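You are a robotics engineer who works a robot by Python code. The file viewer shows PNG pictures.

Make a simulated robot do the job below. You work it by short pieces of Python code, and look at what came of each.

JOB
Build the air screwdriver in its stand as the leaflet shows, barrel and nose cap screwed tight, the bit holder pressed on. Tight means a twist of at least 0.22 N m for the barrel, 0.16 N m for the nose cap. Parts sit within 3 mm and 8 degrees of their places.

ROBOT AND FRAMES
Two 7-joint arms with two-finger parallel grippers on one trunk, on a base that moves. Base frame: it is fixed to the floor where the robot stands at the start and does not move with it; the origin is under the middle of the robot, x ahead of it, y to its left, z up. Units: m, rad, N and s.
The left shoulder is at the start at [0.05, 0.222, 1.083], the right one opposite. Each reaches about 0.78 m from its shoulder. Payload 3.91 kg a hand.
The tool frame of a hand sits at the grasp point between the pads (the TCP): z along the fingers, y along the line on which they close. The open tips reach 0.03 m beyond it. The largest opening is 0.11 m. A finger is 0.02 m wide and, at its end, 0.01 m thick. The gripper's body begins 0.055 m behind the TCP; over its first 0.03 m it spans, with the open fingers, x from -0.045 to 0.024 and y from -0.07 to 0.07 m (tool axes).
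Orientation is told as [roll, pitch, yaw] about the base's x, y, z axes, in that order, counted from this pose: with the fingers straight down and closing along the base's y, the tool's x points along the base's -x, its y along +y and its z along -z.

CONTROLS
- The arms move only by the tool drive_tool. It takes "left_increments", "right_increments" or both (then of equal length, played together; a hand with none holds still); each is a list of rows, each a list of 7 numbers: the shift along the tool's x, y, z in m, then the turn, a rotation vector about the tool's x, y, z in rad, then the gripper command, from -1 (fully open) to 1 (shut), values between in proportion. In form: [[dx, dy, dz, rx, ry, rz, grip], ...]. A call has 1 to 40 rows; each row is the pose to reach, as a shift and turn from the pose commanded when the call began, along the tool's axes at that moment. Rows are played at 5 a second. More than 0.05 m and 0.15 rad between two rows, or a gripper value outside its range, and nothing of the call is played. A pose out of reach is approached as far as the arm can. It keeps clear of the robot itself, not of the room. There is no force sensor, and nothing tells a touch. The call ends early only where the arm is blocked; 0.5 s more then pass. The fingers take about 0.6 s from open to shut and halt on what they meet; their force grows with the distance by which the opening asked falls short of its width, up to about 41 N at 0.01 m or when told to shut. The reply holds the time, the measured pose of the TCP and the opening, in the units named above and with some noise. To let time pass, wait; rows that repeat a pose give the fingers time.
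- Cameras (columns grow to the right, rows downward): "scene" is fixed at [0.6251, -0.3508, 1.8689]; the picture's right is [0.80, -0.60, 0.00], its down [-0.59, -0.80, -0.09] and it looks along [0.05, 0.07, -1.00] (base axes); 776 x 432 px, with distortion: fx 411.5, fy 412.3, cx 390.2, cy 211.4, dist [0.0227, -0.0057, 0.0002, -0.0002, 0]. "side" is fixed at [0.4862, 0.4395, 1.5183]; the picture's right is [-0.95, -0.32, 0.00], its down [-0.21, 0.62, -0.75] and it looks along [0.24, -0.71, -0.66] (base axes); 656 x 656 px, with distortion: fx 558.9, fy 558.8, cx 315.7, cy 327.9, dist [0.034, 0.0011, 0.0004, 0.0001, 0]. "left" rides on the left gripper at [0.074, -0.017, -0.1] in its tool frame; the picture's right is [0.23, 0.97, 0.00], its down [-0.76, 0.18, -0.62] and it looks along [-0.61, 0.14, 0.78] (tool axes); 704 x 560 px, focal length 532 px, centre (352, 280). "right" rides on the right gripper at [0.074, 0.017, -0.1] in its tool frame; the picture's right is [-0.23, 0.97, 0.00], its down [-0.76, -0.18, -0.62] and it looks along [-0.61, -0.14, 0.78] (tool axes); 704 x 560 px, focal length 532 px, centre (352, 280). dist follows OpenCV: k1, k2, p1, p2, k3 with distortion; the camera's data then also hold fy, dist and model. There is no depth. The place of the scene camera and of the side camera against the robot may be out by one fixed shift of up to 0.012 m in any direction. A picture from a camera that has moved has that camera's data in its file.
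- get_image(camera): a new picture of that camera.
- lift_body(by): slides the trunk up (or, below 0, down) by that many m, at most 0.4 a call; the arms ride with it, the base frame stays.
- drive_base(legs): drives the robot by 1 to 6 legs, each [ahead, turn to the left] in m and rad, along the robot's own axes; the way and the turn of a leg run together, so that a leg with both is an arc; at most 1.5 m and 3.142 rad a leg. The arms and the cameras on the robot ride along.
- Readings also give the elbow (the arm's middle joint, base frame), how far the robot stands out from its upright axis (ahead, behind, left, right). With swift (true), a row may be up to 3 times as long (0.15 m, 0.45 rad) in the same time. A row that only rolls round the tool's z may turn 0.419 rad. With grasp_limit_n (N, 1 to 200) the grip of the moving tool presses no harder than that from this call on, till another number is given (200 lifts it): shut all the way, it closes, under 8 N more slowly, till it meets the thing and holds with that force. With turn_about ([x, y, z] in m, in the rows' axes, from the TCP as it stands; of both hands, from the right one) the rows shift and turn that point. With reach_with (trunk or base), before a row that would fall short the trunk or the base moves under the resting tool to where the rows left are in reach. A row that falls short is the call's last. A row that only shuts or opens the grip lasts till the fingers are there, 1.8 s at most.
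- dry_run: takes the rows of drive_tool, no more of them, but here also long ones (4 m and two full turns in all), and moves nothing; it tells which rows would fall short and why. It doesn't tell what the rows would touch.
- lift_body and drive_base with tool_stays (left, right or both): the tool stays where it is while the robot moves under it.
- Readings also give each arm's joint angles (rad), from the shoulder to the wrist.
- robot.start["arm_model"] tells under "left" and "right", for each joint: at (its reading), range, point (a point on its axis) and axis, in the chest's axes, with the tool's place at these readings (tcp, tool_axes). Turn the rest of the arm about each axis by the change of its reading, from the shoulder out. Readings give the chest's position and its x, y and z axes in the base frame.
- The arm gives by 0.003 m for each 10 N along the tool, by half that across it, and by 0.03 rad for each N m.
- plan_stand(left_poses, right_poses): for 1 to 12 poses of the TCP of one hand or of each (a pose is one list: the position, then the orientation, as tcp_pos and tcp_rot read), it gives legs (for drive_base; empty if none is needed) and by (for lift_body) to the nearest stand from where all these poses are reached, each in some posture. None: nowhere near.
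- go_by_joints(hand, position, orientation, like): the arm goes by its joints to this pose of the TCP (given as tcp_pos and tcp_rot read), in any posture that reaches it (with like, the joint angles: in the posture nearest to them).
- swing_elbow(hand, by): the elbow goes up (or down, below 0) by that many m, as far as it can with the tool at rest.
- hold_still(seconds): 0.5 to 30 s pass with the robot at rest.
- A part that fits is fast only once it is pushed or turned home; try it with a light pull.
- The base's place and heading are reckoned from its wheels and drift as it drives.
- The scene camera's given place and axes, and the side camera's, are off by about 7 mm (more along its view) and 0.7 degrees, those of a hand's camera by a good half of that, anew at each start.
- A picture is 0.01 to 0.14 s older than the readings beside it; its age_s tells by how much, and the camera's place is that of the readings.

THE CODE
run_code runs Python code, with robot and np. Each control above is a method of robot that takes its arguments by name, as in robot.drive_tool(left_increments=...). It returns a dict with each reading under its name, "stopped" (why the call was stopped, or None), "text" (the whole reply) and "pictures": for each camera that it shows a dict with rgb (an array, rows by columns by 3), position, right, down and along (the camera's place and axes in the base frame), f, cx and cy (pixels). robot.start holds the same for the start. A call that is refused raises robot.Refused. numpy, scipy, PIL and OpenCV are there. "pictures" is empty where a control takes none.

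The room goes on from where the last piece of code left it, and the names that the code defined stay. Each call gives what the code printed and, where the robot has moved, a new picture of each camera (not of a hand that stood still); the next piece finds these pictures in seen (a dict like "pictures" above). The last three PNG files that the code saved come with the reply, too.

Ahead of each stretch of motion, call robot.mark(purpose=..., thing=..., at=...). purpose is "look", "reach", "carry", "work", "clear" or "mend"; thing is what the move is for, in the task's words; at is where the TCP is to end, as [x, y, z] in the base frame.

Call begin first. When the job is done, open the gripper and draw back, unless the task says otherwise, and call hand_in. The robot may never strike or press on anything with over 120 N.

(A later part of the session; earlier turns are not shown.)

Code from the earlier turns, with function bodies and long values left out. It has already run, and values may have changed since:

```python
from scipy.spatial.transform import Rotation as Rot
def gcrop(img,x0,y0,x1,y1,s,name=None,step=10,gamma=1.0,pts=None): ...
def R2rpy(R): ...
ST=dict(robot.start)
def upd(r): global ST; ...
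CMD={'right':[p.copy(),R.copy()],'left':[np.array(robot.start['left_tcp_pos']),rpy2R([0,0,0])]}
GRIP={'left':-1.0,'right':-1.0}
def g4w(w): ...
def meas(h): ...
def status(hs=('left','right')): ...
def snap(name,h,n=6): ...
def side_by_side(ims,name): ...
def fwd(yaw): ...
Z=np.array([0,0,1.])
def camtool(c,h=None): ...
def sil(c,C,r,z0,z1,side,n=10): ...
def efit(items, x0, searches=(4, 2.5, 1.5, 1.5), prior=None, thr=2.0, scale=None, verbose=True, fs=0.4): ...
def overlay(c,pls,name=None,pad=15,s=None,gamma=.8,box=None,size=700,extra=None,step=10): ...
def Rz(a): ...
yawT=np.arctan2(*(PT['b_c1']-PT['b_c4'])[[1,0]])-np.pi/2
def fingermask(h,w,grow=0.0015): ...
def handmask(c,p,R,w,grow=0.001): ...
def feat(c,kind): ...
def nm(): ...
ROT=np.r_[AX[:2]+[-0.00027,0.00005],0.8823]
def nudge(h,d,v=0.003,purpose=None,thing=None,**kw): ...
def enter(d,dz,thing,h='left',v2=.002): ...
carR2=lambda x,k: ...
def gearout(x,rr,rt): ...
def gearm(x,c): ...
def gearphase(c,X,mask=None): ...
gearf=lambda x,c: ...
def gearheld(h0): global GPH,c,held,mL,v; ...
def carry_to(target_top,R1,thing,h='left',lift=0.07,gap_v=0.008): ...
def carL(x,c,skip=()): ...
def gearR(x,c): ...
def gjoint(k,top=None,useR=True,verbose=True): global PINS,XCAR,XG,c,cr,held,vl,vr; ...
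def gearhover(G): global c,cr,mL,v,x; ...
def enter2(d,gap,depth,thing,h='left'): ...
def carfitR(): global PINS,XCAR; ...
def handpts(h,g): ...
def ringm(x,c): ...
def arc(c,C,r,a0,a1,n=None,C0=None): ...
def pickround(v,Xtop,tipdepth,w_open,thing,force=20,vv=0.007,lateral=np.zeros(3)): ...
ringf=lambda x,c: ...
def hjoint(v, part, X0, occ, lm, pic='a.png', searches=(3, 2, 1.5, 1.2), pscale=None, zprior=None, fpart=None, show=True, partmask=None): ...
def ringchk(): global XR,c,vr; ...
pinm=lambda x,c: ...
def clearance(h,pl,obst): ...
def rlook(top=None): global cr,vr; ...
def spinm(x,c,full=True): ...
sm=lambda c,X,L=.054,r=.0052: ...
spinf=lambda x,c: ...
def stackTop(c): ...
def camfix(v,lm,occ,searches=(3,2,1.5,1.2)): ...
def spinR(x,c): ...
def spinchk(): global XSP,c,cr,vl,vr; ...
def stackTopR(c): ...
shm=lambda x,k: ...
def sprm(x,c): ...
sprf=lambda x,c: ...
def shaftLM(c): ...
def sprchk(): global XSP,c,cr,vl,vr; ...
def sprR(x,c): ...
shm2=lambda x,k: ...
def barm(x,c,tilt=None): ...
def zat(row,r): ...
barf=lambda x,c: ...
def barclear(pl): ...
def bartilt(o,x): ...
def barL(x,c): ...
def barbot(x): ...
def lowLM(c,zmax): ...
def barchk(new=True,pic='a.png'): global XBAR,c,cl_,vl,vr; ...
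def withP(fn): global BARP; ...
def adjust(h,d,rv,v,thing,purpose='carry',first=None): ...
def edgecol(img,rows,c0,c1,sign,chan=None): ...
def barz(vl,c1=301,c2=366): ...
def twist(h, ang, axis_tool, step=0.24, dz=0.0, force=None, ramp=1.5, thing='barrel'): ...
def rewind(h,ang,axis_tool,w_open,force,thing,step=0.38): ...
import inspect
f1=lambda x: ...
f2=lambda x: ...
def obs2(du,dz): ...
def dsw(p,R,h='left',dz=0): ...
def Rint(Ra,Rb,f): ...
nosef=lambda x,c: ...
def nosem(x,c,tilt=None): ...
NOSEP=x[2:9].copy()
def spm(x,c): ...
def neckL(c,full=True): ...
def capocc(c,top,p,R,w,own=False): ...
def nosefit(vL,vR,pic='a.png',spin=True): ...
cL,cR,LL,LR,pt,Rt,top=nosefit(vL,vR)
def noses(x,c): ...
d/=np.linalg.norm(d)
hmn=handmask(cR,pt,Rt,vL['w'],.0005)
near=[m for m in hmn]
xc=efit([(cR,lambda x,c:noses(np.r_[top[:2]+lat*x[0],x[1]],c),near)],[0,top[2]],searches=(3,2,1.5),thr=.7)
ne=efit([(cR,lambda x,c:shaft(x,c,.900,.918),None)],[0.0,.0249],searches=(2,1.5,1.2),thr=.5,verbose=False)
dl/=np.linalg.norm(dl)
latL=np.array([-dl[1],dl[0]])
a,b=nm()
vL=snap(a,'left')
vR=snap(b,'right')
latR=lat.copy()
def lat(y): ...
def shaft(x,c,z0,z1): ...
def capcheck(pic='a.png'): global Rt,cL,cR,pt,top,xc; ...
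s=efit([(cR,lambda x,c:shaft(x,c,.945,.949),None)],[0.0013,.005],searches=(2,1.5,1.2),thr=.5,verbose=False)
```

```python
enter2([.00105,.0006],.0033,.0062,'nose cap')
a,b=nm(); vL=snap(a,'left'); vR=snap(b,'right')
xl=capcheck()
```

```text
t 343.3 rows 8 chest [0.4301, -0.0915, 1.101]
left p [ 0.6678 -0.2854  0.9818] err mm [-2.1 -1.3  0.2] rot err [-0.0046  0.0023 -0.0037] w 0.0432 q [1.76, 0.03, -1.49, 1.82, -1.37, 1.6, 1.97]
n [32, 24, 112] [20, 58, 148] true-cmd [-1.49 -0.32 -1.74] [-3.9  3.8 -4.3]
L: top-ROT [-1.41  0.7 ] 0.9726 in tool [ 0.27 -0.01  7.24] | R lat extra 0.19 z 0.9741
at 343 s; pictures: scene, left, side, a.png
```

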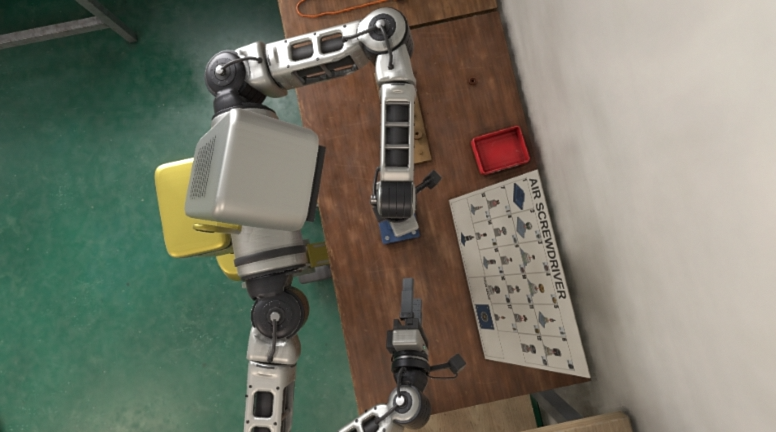

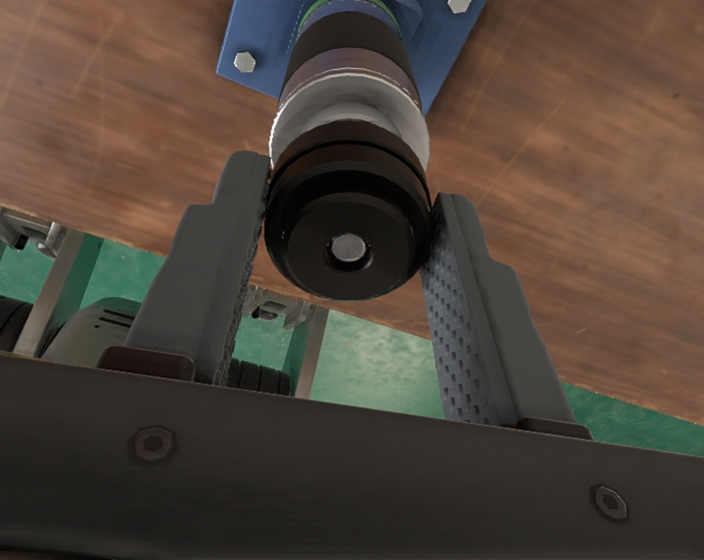

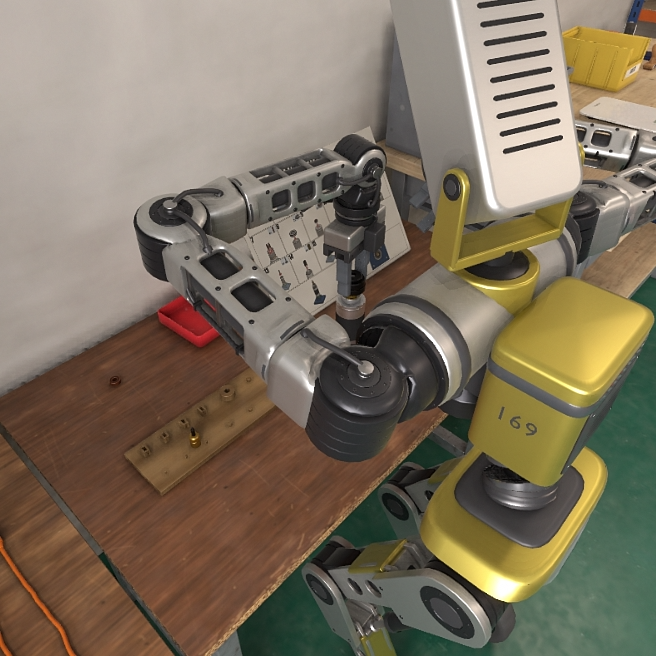

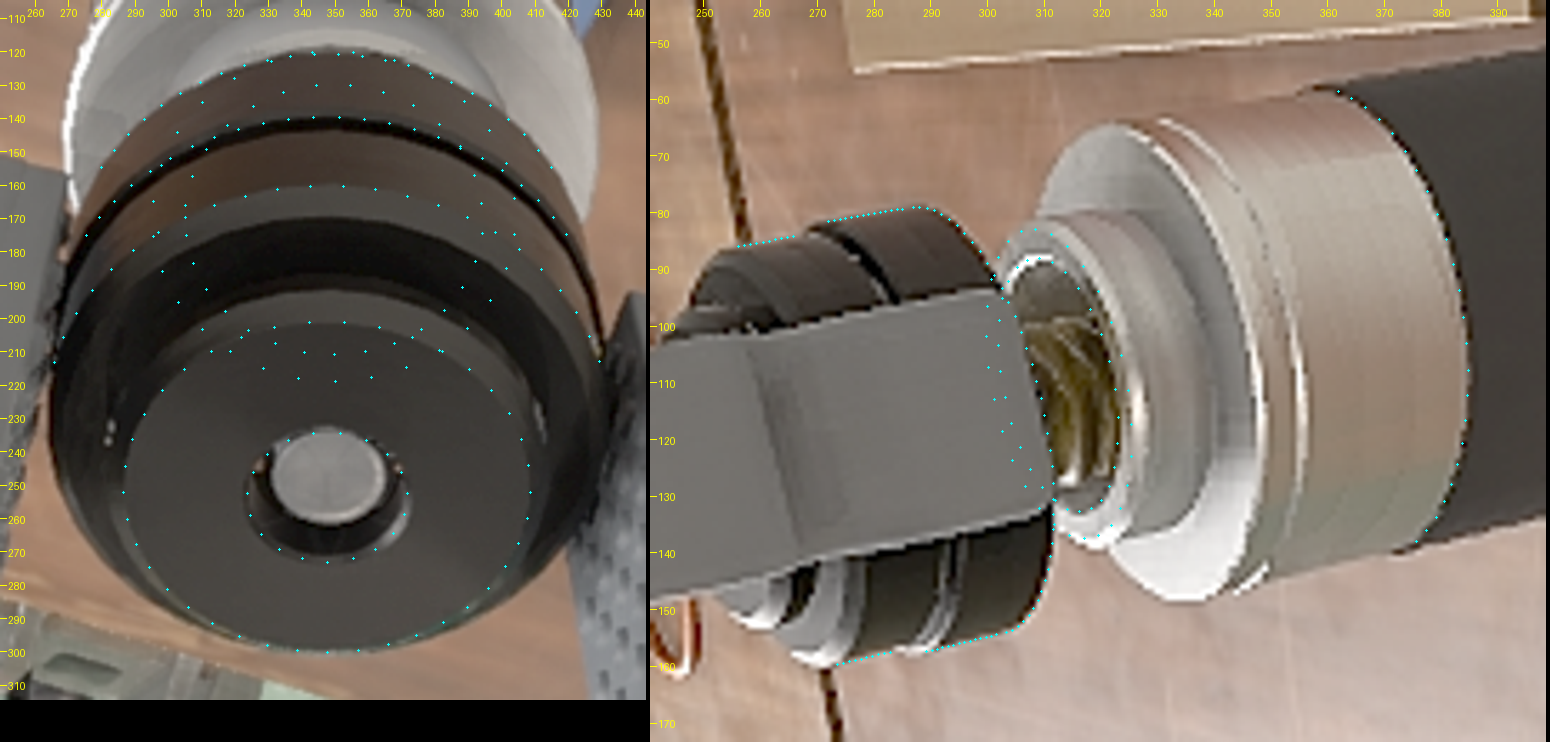

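```python
adjust('left',[.0013,-.0004,-.0155],[0,0,0],[.003,.002],'nose cap',first=.009)
a,b=nm(); vL=snap(a,'left'); vR=snap(b,'right')
xl=capcheck()
```

```text
t 345.3 rows 8 chest [0.43, -0.0916, 1.101]
left p [ 0.6688 -0.2829  0.964 ] err mm [-2.4  1.6 -2.1] rot err [-0.0051  0.0003 -0.0037] w 0.0432 q [1.73, 0.03, -1.52, 1.83, -1.4, 1.58, 1.97]
n [34, 32, 116] [20, 60, 119] true-cmd [-1.5   0.07 -1.83] [-4.6  1.7 -3.2]
L: top-ROT [0.04 0.61] 0.9567 in tool [0.42 0.01 7.52] | R lat extra 0.2 z 0.9578
at 345 s; pictures: scene, left, side, a.png
```

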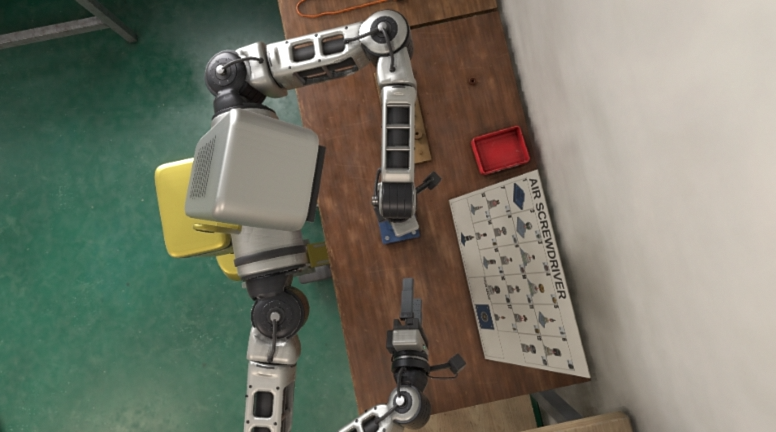

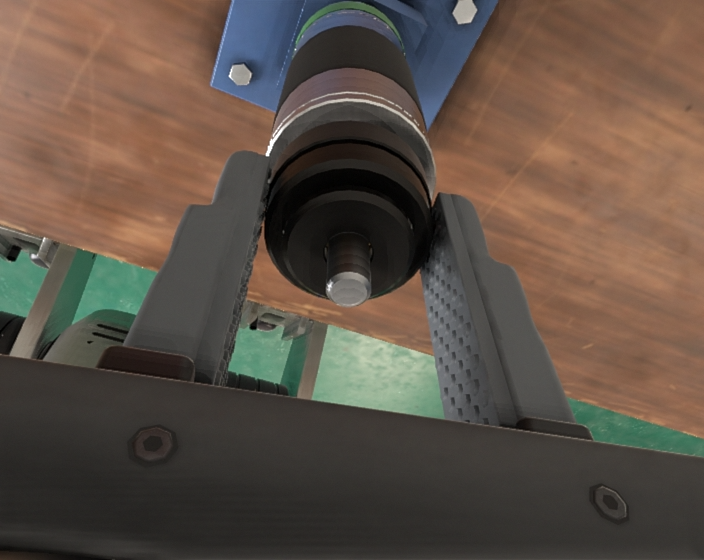

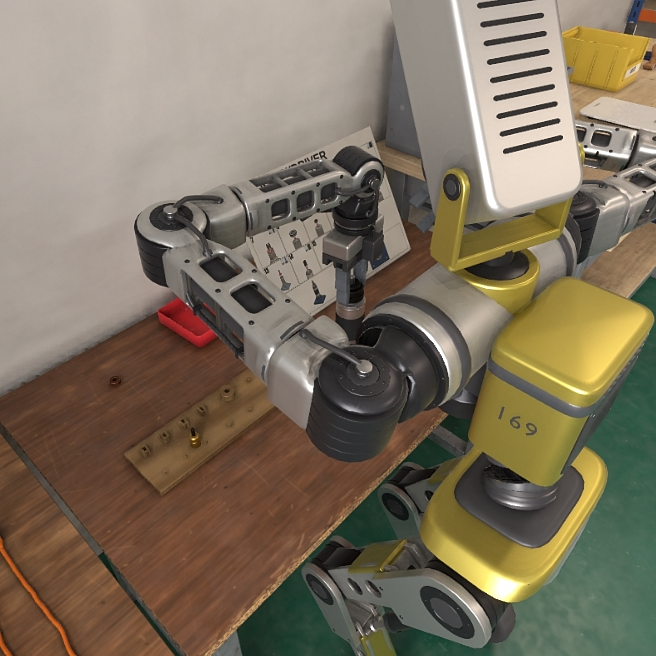

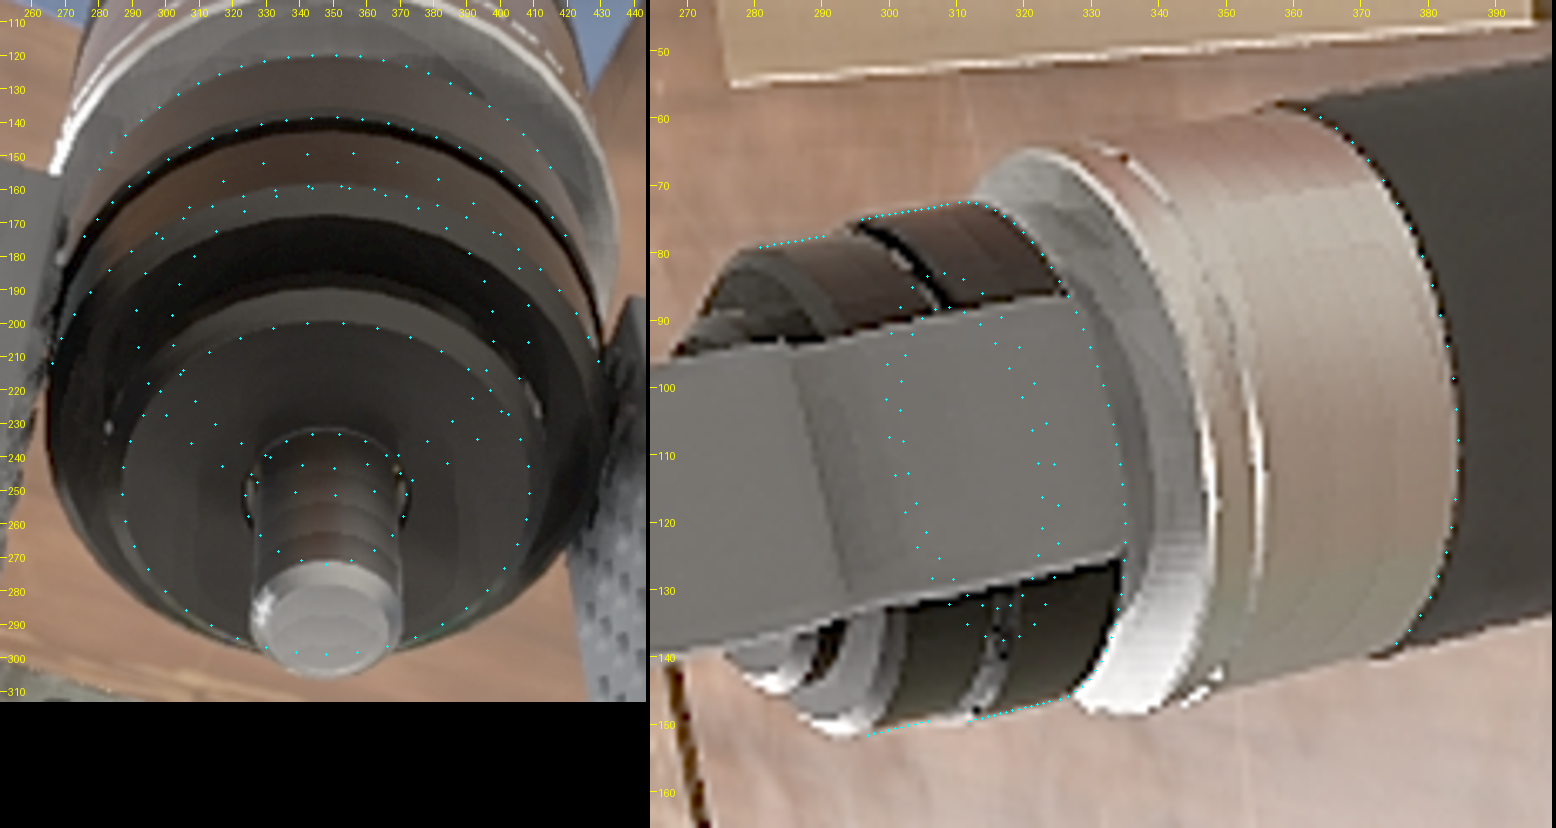

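```python
nudge('left',[0,-.0002,-.0055],v=.002,purpose='carry',thing='nose cap')
a,b=nm(); vL=snap(a,'left'); vR=snap(b,'right')
xl=capcheck()
```

```text
t 346.1 rows 4 chest [0.4298, -0.0913, 1.1012]
left p [ 0.6675 -0.2838  0.9639] err mm [-3.7  0.9  3.3] rot err [-0.0051  0.0003 -0.0037] w 0.0432 q [1.73, 0.03, -1.52, 1.82, -1.41, 1.58, 1.97]
n [36, 32, 116] [19, 60, 119] true-cmd [-1.52 -0.15  2.  ] [-5.2  2.1 -4.6]
L: top-ROT [-0.1   0.15] 0.9553 in tool [0.33 0.08 7.3 ] | R lat extra 0.11 z 0.9563
at 346 s; pictures: scene, side, a.png
```

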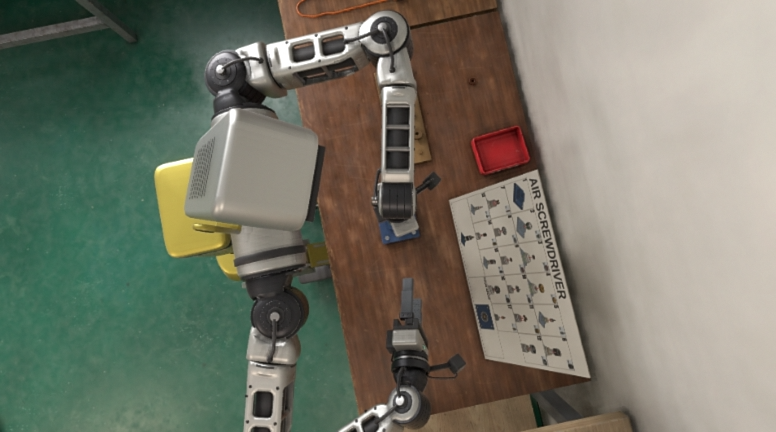

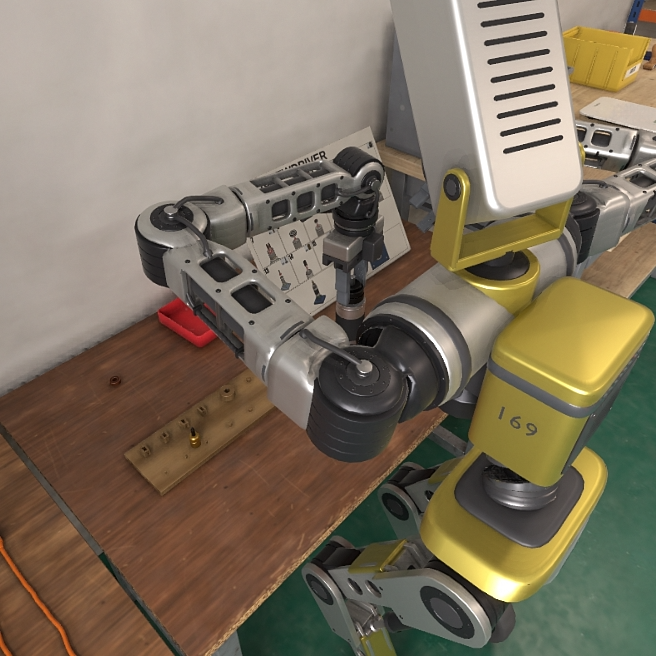

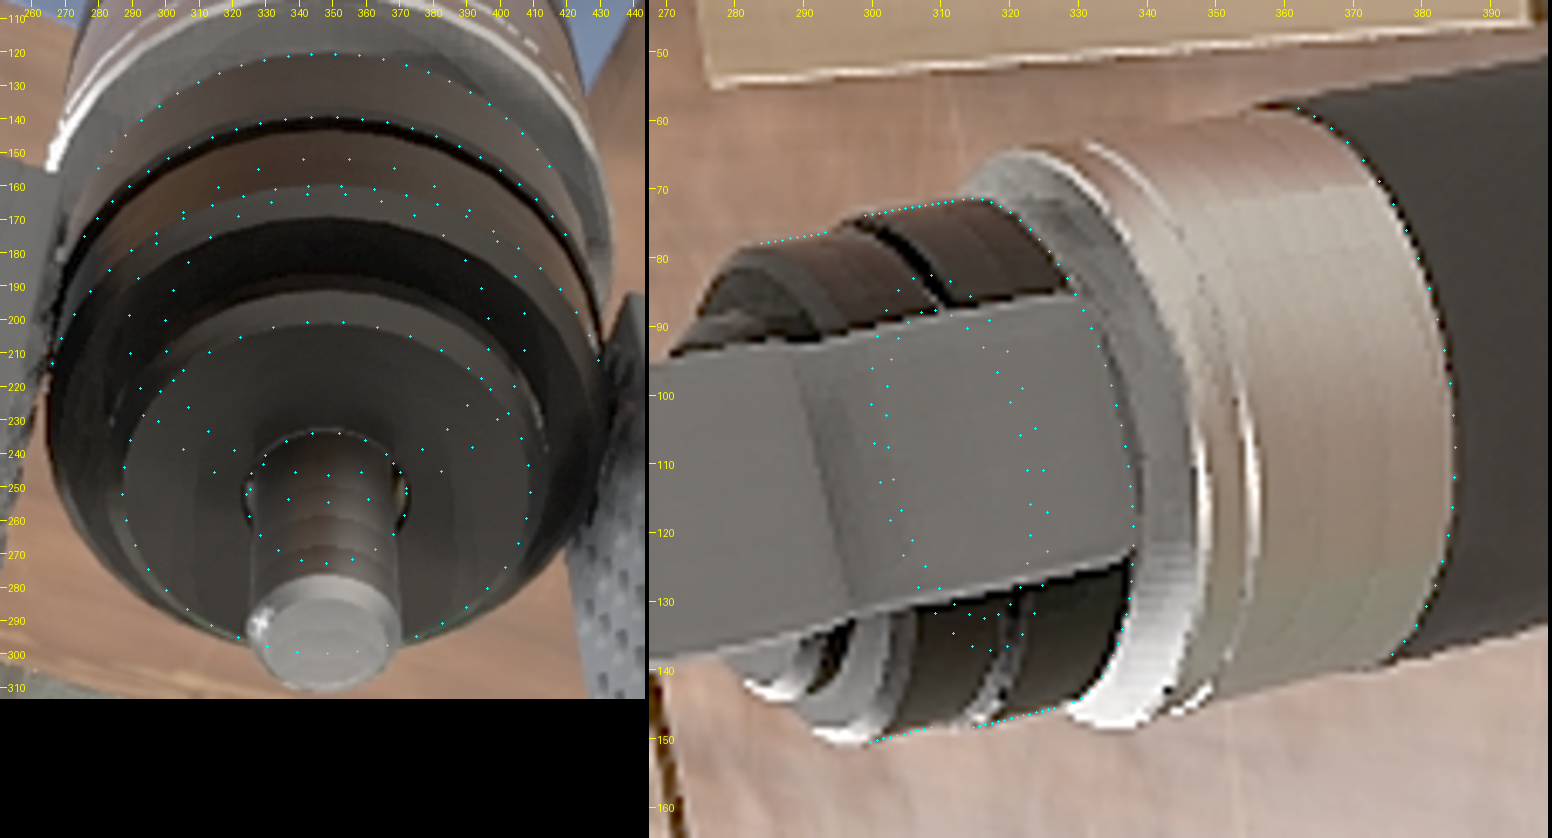

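```python
from scipy.spatial import cKDTree
pr,Rr=meas('right'); TR=cKDTree(pr+handpts('right',GRIP['right'])@Rr.T)
p0,R0=CMD['left']; dm=[]
for an in np.radians(np.arange(0,281,10)):
    P=p0+handpts('left',g4w(.06))@(R0@Rz(an)).T; dm.append(TR.query(P)[0].min())
print(np.round(dm,3)); print(ST["left joints allow a turn about the tool's z of"] if "left joints allow a turn about the tool's z of" in ST else [k for k in ST])
rows=[[0,0,0,0,0,float(x),1.0] for x in np.linspace(.24,4.75,20)]
print(robot.dry_run(left_increments=rows)['text'])
```

```text
[0.063 0.069 0.07  0.067 0.066 0.07  0.077 0.062 0.047 0.037 0.036 0.04
 0.029 0.027 0.031 0.046 0.065 0.067 0.066 0.069 0.07  0.064 0.059 0.057
 0.059 0.067 0.078 0.088 0.094]
[4.887, -1.047]
every row is in reach
at 346 s; pictures: scene, side
```

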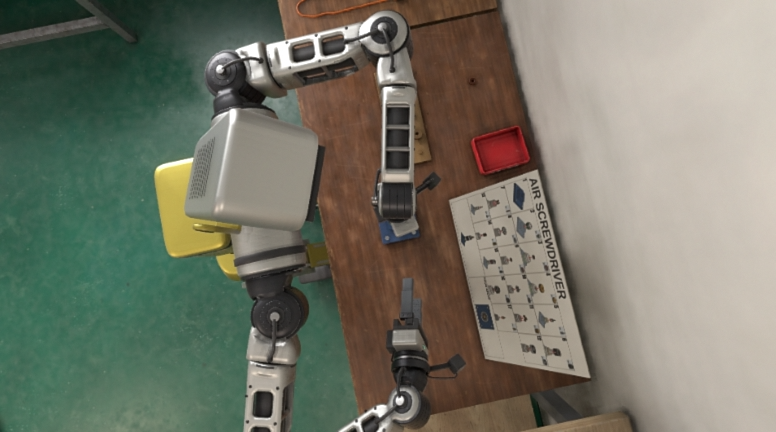

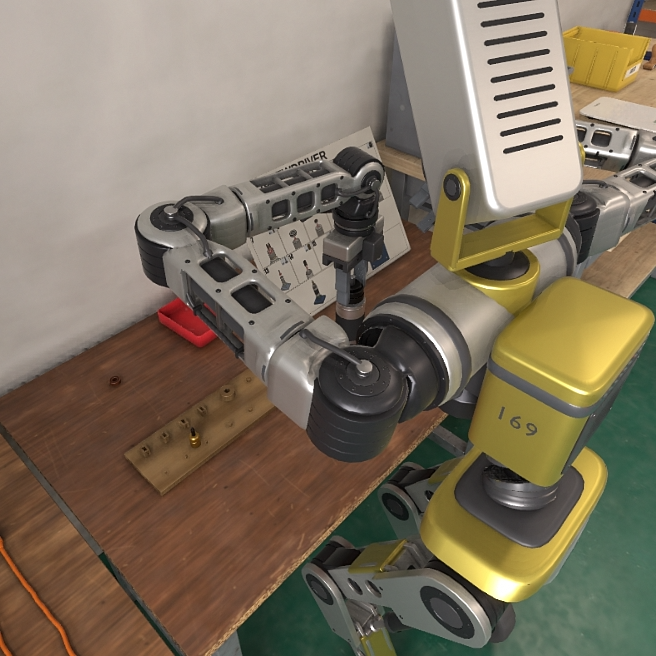

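```python
axN=np.array([.0005,0.0])
twist('left',4.7,axN,force=16,thing='nose cap')
a,b=nm(); vL=snap(a,'left'); vR=snap(b,'right')
def capz(vR,z0,pic='a.png'):
    pt,Rt=meas('left'); pt=pt+np.array([.0015,0,0]); top=np.r_[ROT[:2],z0]
    cR,LR=camfix(vR,lambda c:neckL(c)[2:],lambda c:capocc(c,top,pt,Rt,ST['left_grip_width']))
    hm=handmask(cR,pt,Rt,ST['left_grip_width'],.0015); keep=[]
    for i,sg in enumerate([-1,-1,1,1]):
        if np.linalg.norm(pt+Rt[:,1]*sg*.03-cR['position'])<np.linalg.norm(pt-cR['position'])+.012: keep.append(hm[i])
    xc=efit([(cR,lambda x,c:noses(np.r_[ROT[:2]+latR*x[0],x[1]],c),keep)],[0,z0],searches=(3,2,1.5,1.2),thr=.7,verbose=False)
    print('cap lat',round(xc[0]*1000,2),'top z',xc[1].round(5),'n',int(efit.obs[0][2].sum()))
    overlay(cR,noses(np.r_[ROT[:2]+latR*xc[0],xc[1]],cR)+LR[:1],pic,gamma=.6,size=900,box=(245,50,395,160)); return xc
xc=capz(vR,.9552)
```

```text
t 350.9 rows 22 yaw -79.3
left p [ 0.6692 -0.2851  0.9612] err mm [-2.3  0.3  0.6] rot err [ 0.001   0.0039 -0.0037] w 0.043 q [1.59, 0.01, -1.41, 1.82, -1.51, 1.72, -2.72]
cap lat 0.17 top z 0.95532 n 37
at 351 s; pictures: scene, left, side, a.png
```

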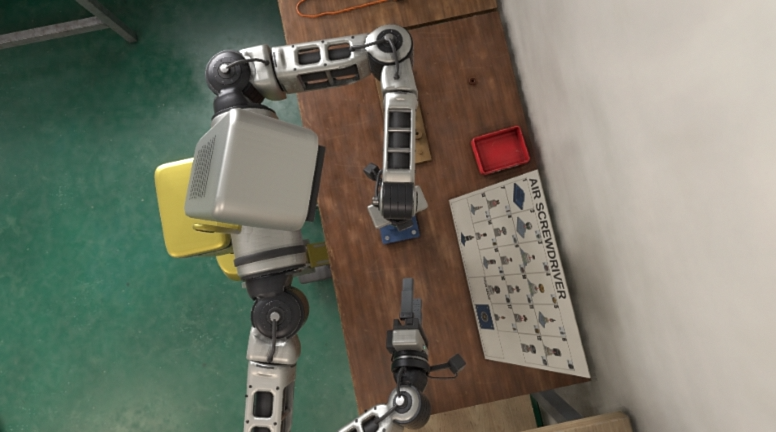

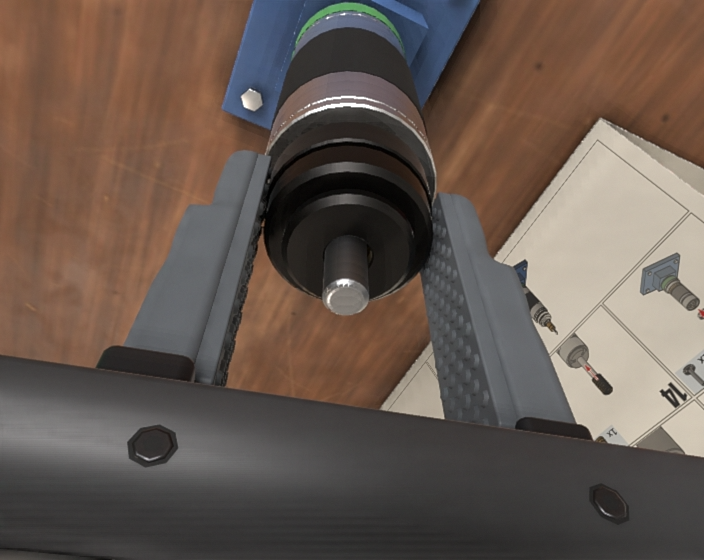

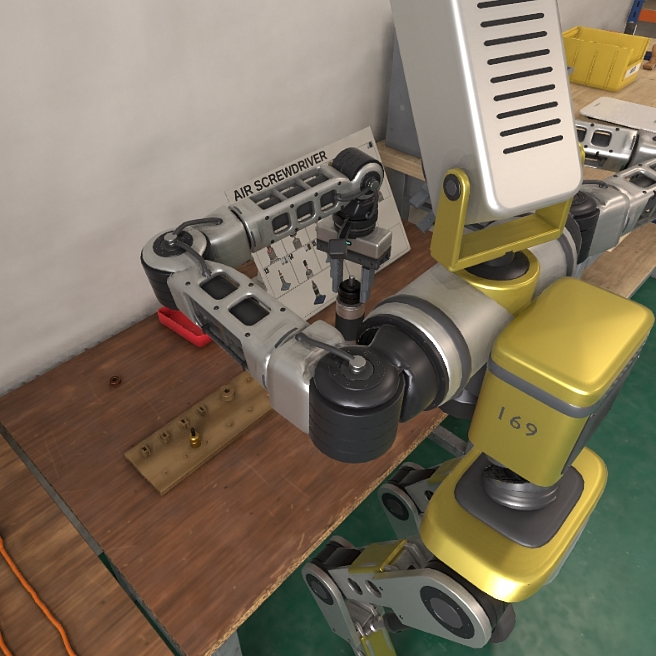

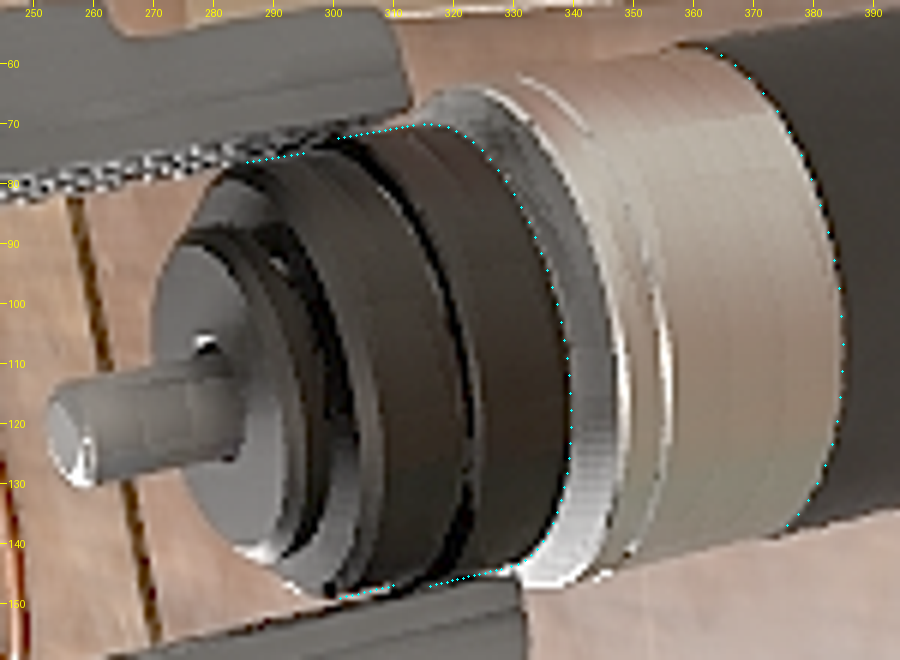

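```python
def rewind2(h,ang,axis_tool,w_open,force,thing,step=0.38,dz=0.0):
    p0,R0=CMD[h]; ramp=1.5; N=int(np.ceil(abs(ang)/step+ramp)); ta=ramp; tt=np.arange(1,N+1.0); vm=1/(N-ta)
    ss=np.where(tt<ta,.5*vm*tt**2/ta,np.where(tt<=N-ta,vm*(tt-ta/2),1-.5*vm*(N-tt)**2/ta)); g=g4w(w_open)
    a=np.array([axis_tool[0],axis_tool[1],0.])
    rows=[[0.,0.,0.,0.,0.,0.,g]]*2+[[0.,0.,float(dz*s),0.,0.,float(-ang*s),g] for s in ss]+[[0.,0.,dz,0.,0.,float(-ang),g],[0.,0.,dz,0.,0.,float(-ang),1.0]]
    R1=R0@Rz(-ang); p1=p0+R0@(a+[0,0,dz])-R1@a
    robot.mark(purpose='work',thing=thing,at=p1.tolist())
    r=upd(robot.drive_tool(**{h+'_increments':rows},turn_about=a.tolist(),grasp_limit_n=force)); CMD[h]=[p1,R1]; GRIP[h]=1.0
    if r['stopped']: print('STOPPED',r['stopped'],r['text'])
    print('t',r['time'],'rows',len(rows),'yaw',np.degrees(R2rpy(R1)[2]-yawT).round(1)); status([h]); return r
rewind2('left',5.45,axN,.058,16,'nose cap',dz=-.0015)
vR=snap(nm()[1],'right'); xc=capz(vR,.9552,'b.png')
twist('left',5.45,axN,force=16,thing='nose cap',dz=.0013,step=.28)
a,b=nm(); vL=snap(a,'left'); vR=snap(b,'right'); xc=capz(vR,.954)
```

```text
t 356.2 rows 20 yaw -127.0
left p [ 0.6697 -0.2838  0.9624] err mm [-1.5  1.3  0.3] rot err [-0.004  -0.001   0.0035] w 0.043 q [1.76, 0.03, -1.56, 1.83, -1.39, 1.54, 2.72]
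cap lat 0.22 top z 0.95525 n 51
t 360.8 rows 21 yaw -79.3
left p [ 0.6702 -0.285   0.9614] err mm [-1.3  0.4  0.6] rot err [-0.0019  0.0046  0.0013] w 0.043 q [1.58, 0.02, -1.42, 1.82, -1.52, 1.71, -2.72]
cap lat 0.07 top z 0.95396 n 47
at 361 s; pictures: scene, side, b.png, a.png
```

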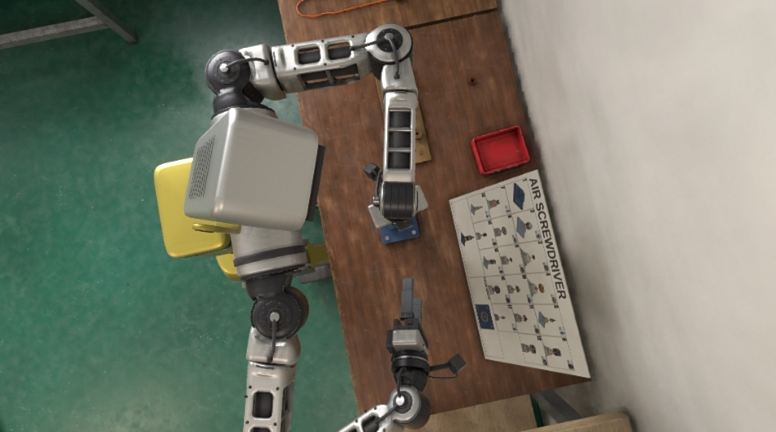

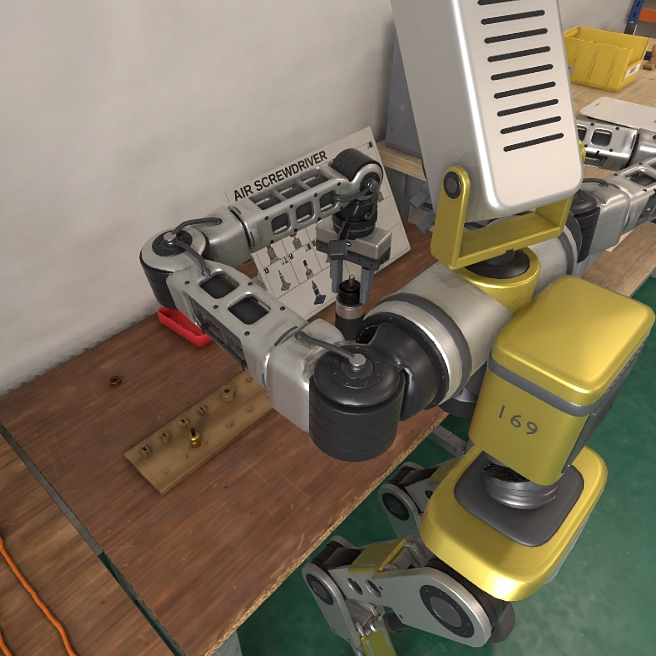

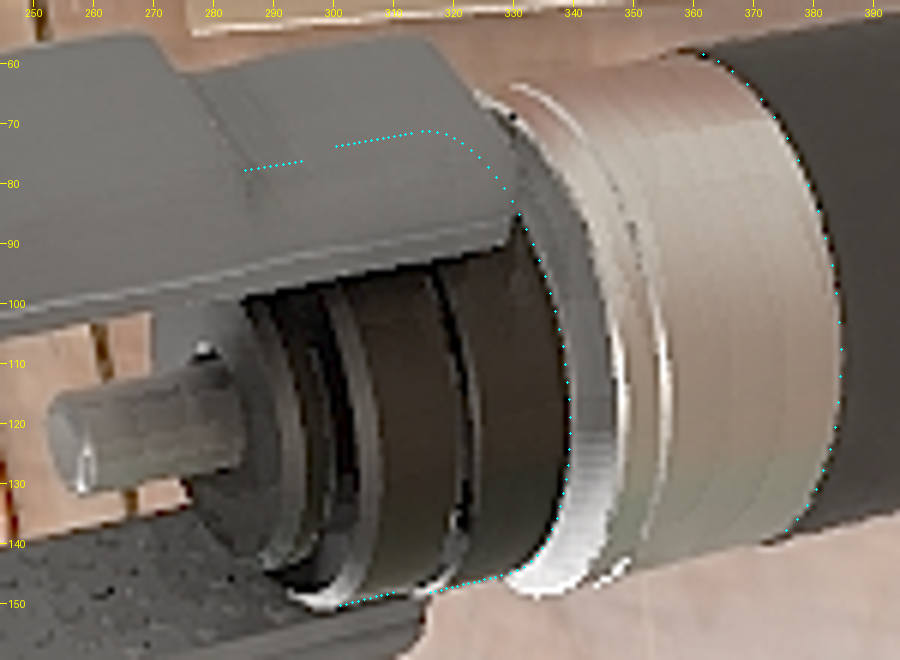

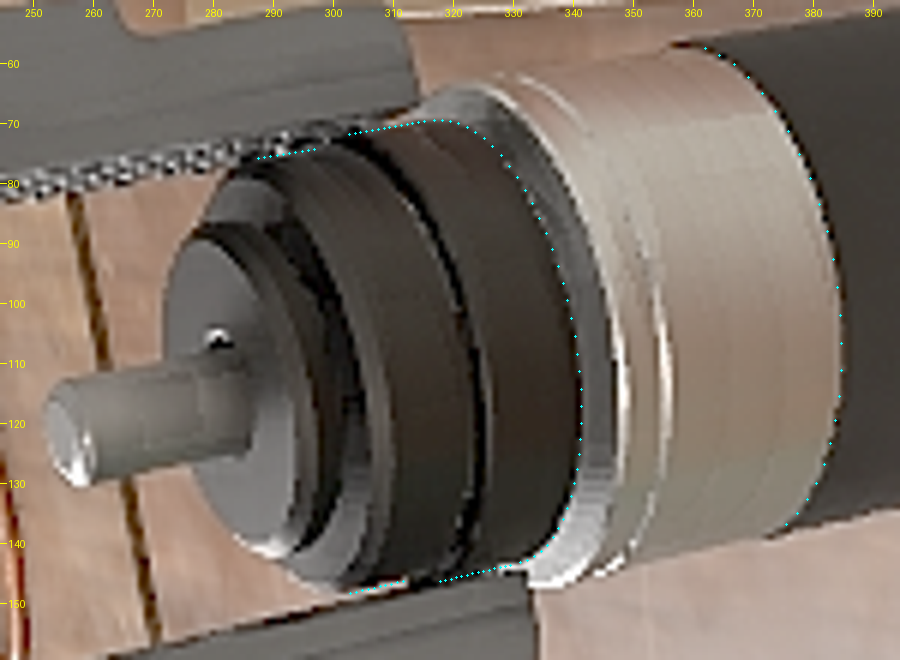

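```python
rewind2('left',5.45,axN,.058,16,'nose cap',dz=0.0)
twist('left',5.45,axN,force=16,thing='nose cap',dz=.0013,step=.28)
a,b=nm(); vL=snap(a,'left'); vR=snap(b,'right'); xc=capz(vR,.9527)
```

```text
t 366.1 rows 20 yaw -127.0
left p [ 0.6685 -0.284   0.9608] err mm [-2.7  1.1  0. ] rot err [-0.0031 -0.0005  0.0005] w 0.0432 q [1.74, 0.03, -1.56, 1.83, -1.4, 1.54, 2.72]
t 371.2 rows 21 yaw -79.3
left p [ 0.6694 -0.2845  0.9594] err mm [-2.1  0.9 -0.1] rot err [ 0.0029 -0.0007 -0.0007] w 0.0432 q [1.58, 0.02, -1.43, 1.82, -1.52, 1.71, -2.72]
cap lat 0.06 top z 0.9528 n 42
at 371 s; pictures: scene, side, a.png
```

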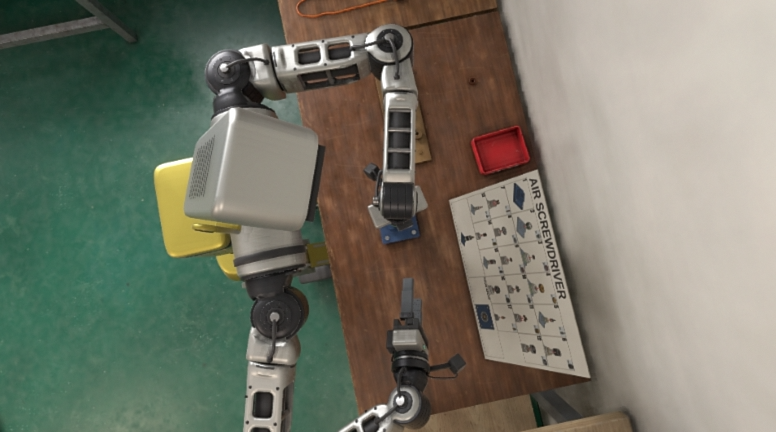

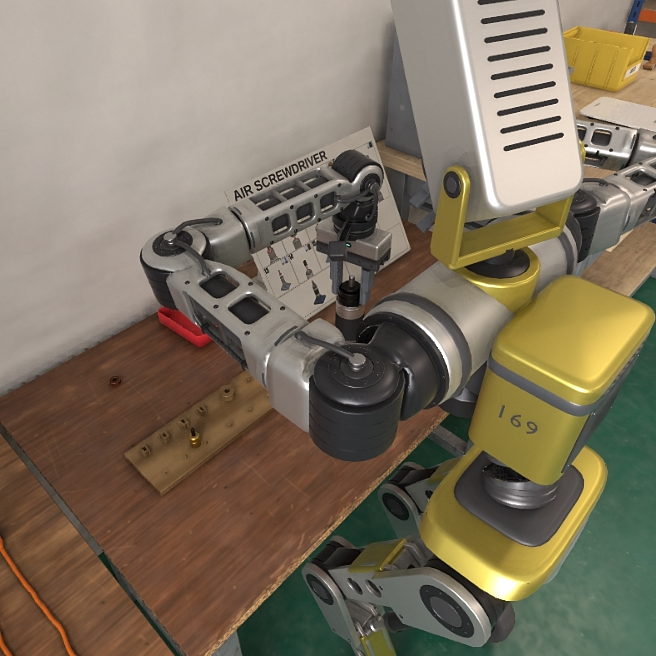

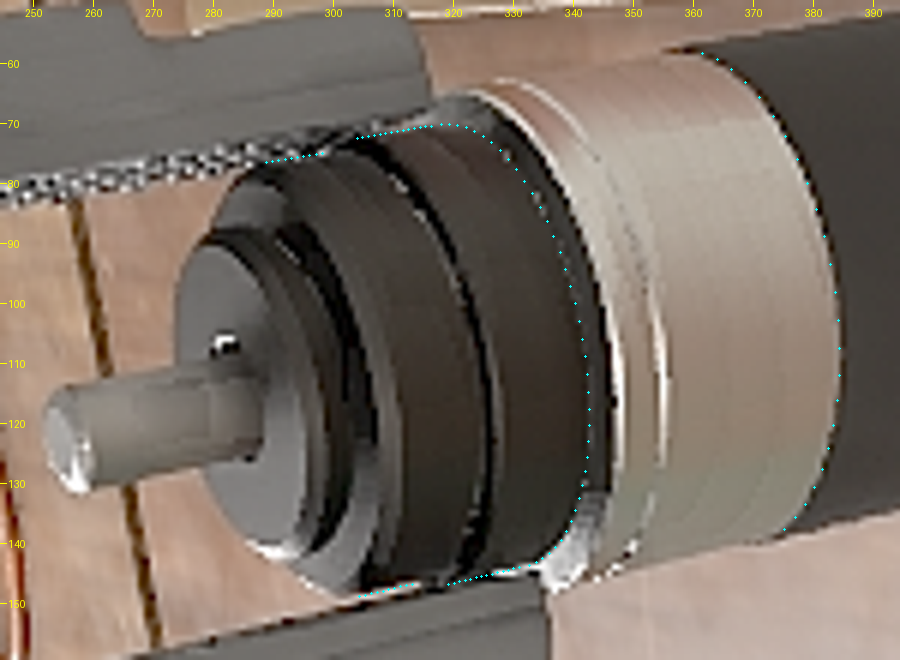

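```python
def lag(h='left',n=8):
    v=snap(nm()[0 if h=='left' else 1],h,n); p,R=camtool(v); return Rot.from_matrix(R@CMD[h][1].T).as_rotvec()[2]
l0=lag(); print('free lag',round(l0,4))
rewind2('left',5.2,axN,.058,16,'nose cap',dz=0.0)
twist('left',3.3,axN,force=16,thing='nose cap',dz=.0008,step=.26)
print('lag',round(lag(),4)); vR=snap(nm()[1],'right'); xc=capz(vR,.9520)
```

```text
free lag 0.0011
t 377.2 rows 20 yaw -141.4
left p [ 0.6704 -0.2851  0.9606] err mm [-0.8 -0.1  1.1] rot err [-0.0065  0.0015  0.0005] w 0.0429 q [1.74, 0.03, -1.54, 1.83, -1.4, 1.55, 2.47]
t 380.5 rows 15 yaw 29.6
left p [ 0.669  -0.2839  0.9598] err mm [-3.2  0.9  1.1] rot err [-0.0051  0.0006  0.0093] w 0.0429 q [1.62, 0.02, -1.45, 1.83, -1.5, 1.67, -0.81]
lag 0.0102
cap lat 0.11 top z 0.95185 n 44
at 380 s; pictures: scene, left, side, a.png
```

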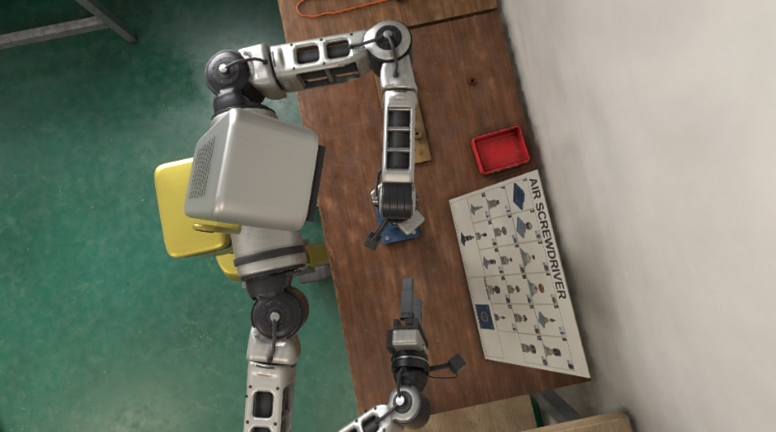

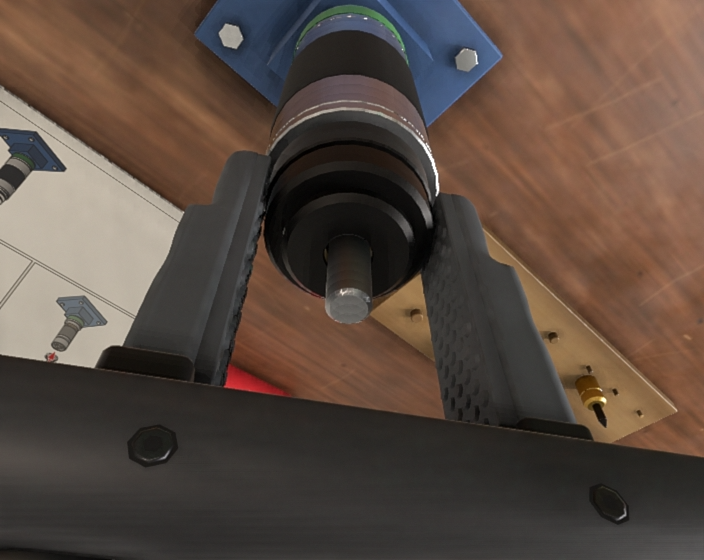

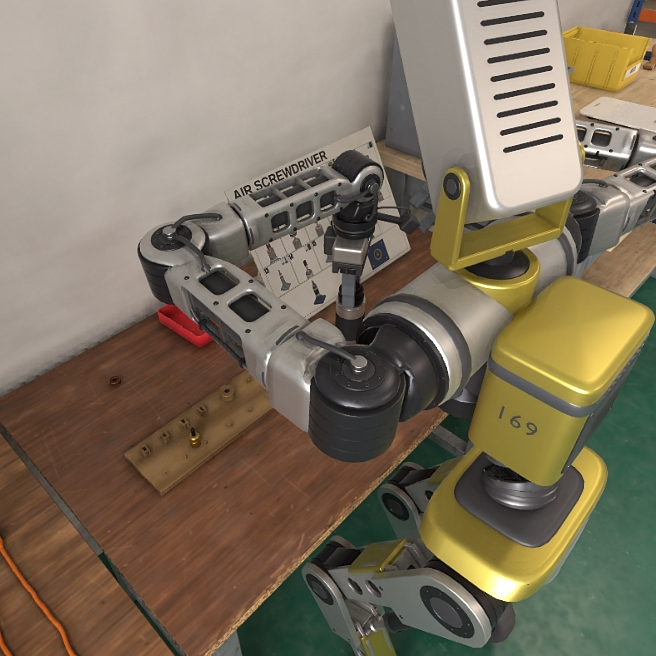

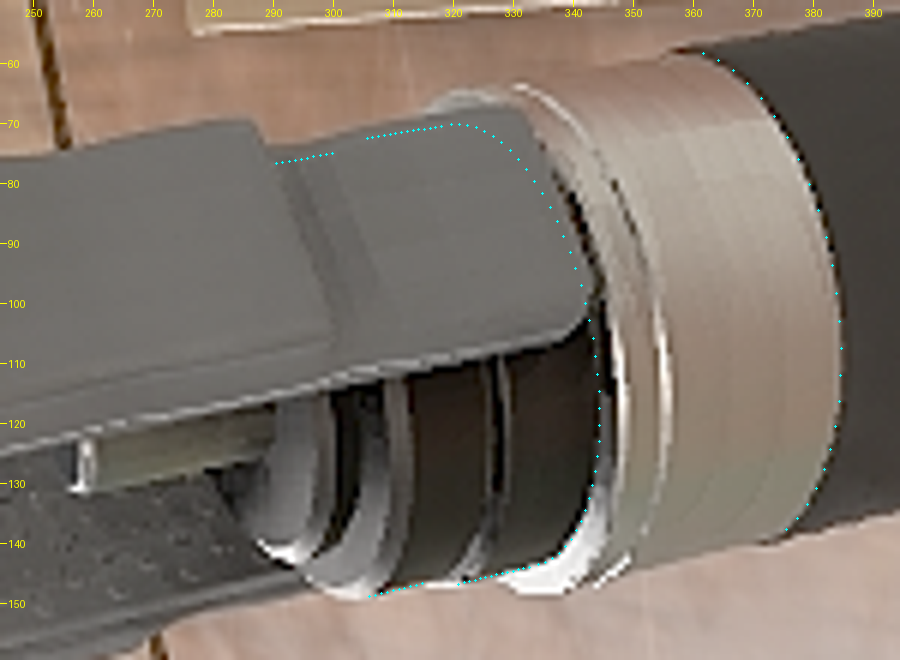

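```python
twist('left',0.25,axN,force=16,thing='nose cap',step=.10,ramp=1)
print('lag',round(lag(n=12),4)); a,b=nm(); vL=snap(a,'left'); vR=snap(b,'right'); xc=capz(vR,.9518)
```

```text
t 381.5 rows 4 yaw 15.2
left p [ 0.6687 -0.2841  0.9596] err mm [-3.4  0.9  0.9] rot err [-0.0005 -0.003   0.0113] w 0.0436 q [1.62, 0.02, -1.45, 1.83, -1.5, 1.68, -1.05]
lag 0.0103
cap lat 0.24 top z 0.95196 n 71
at 381 s; pictures: scene, left, side, a.png
```

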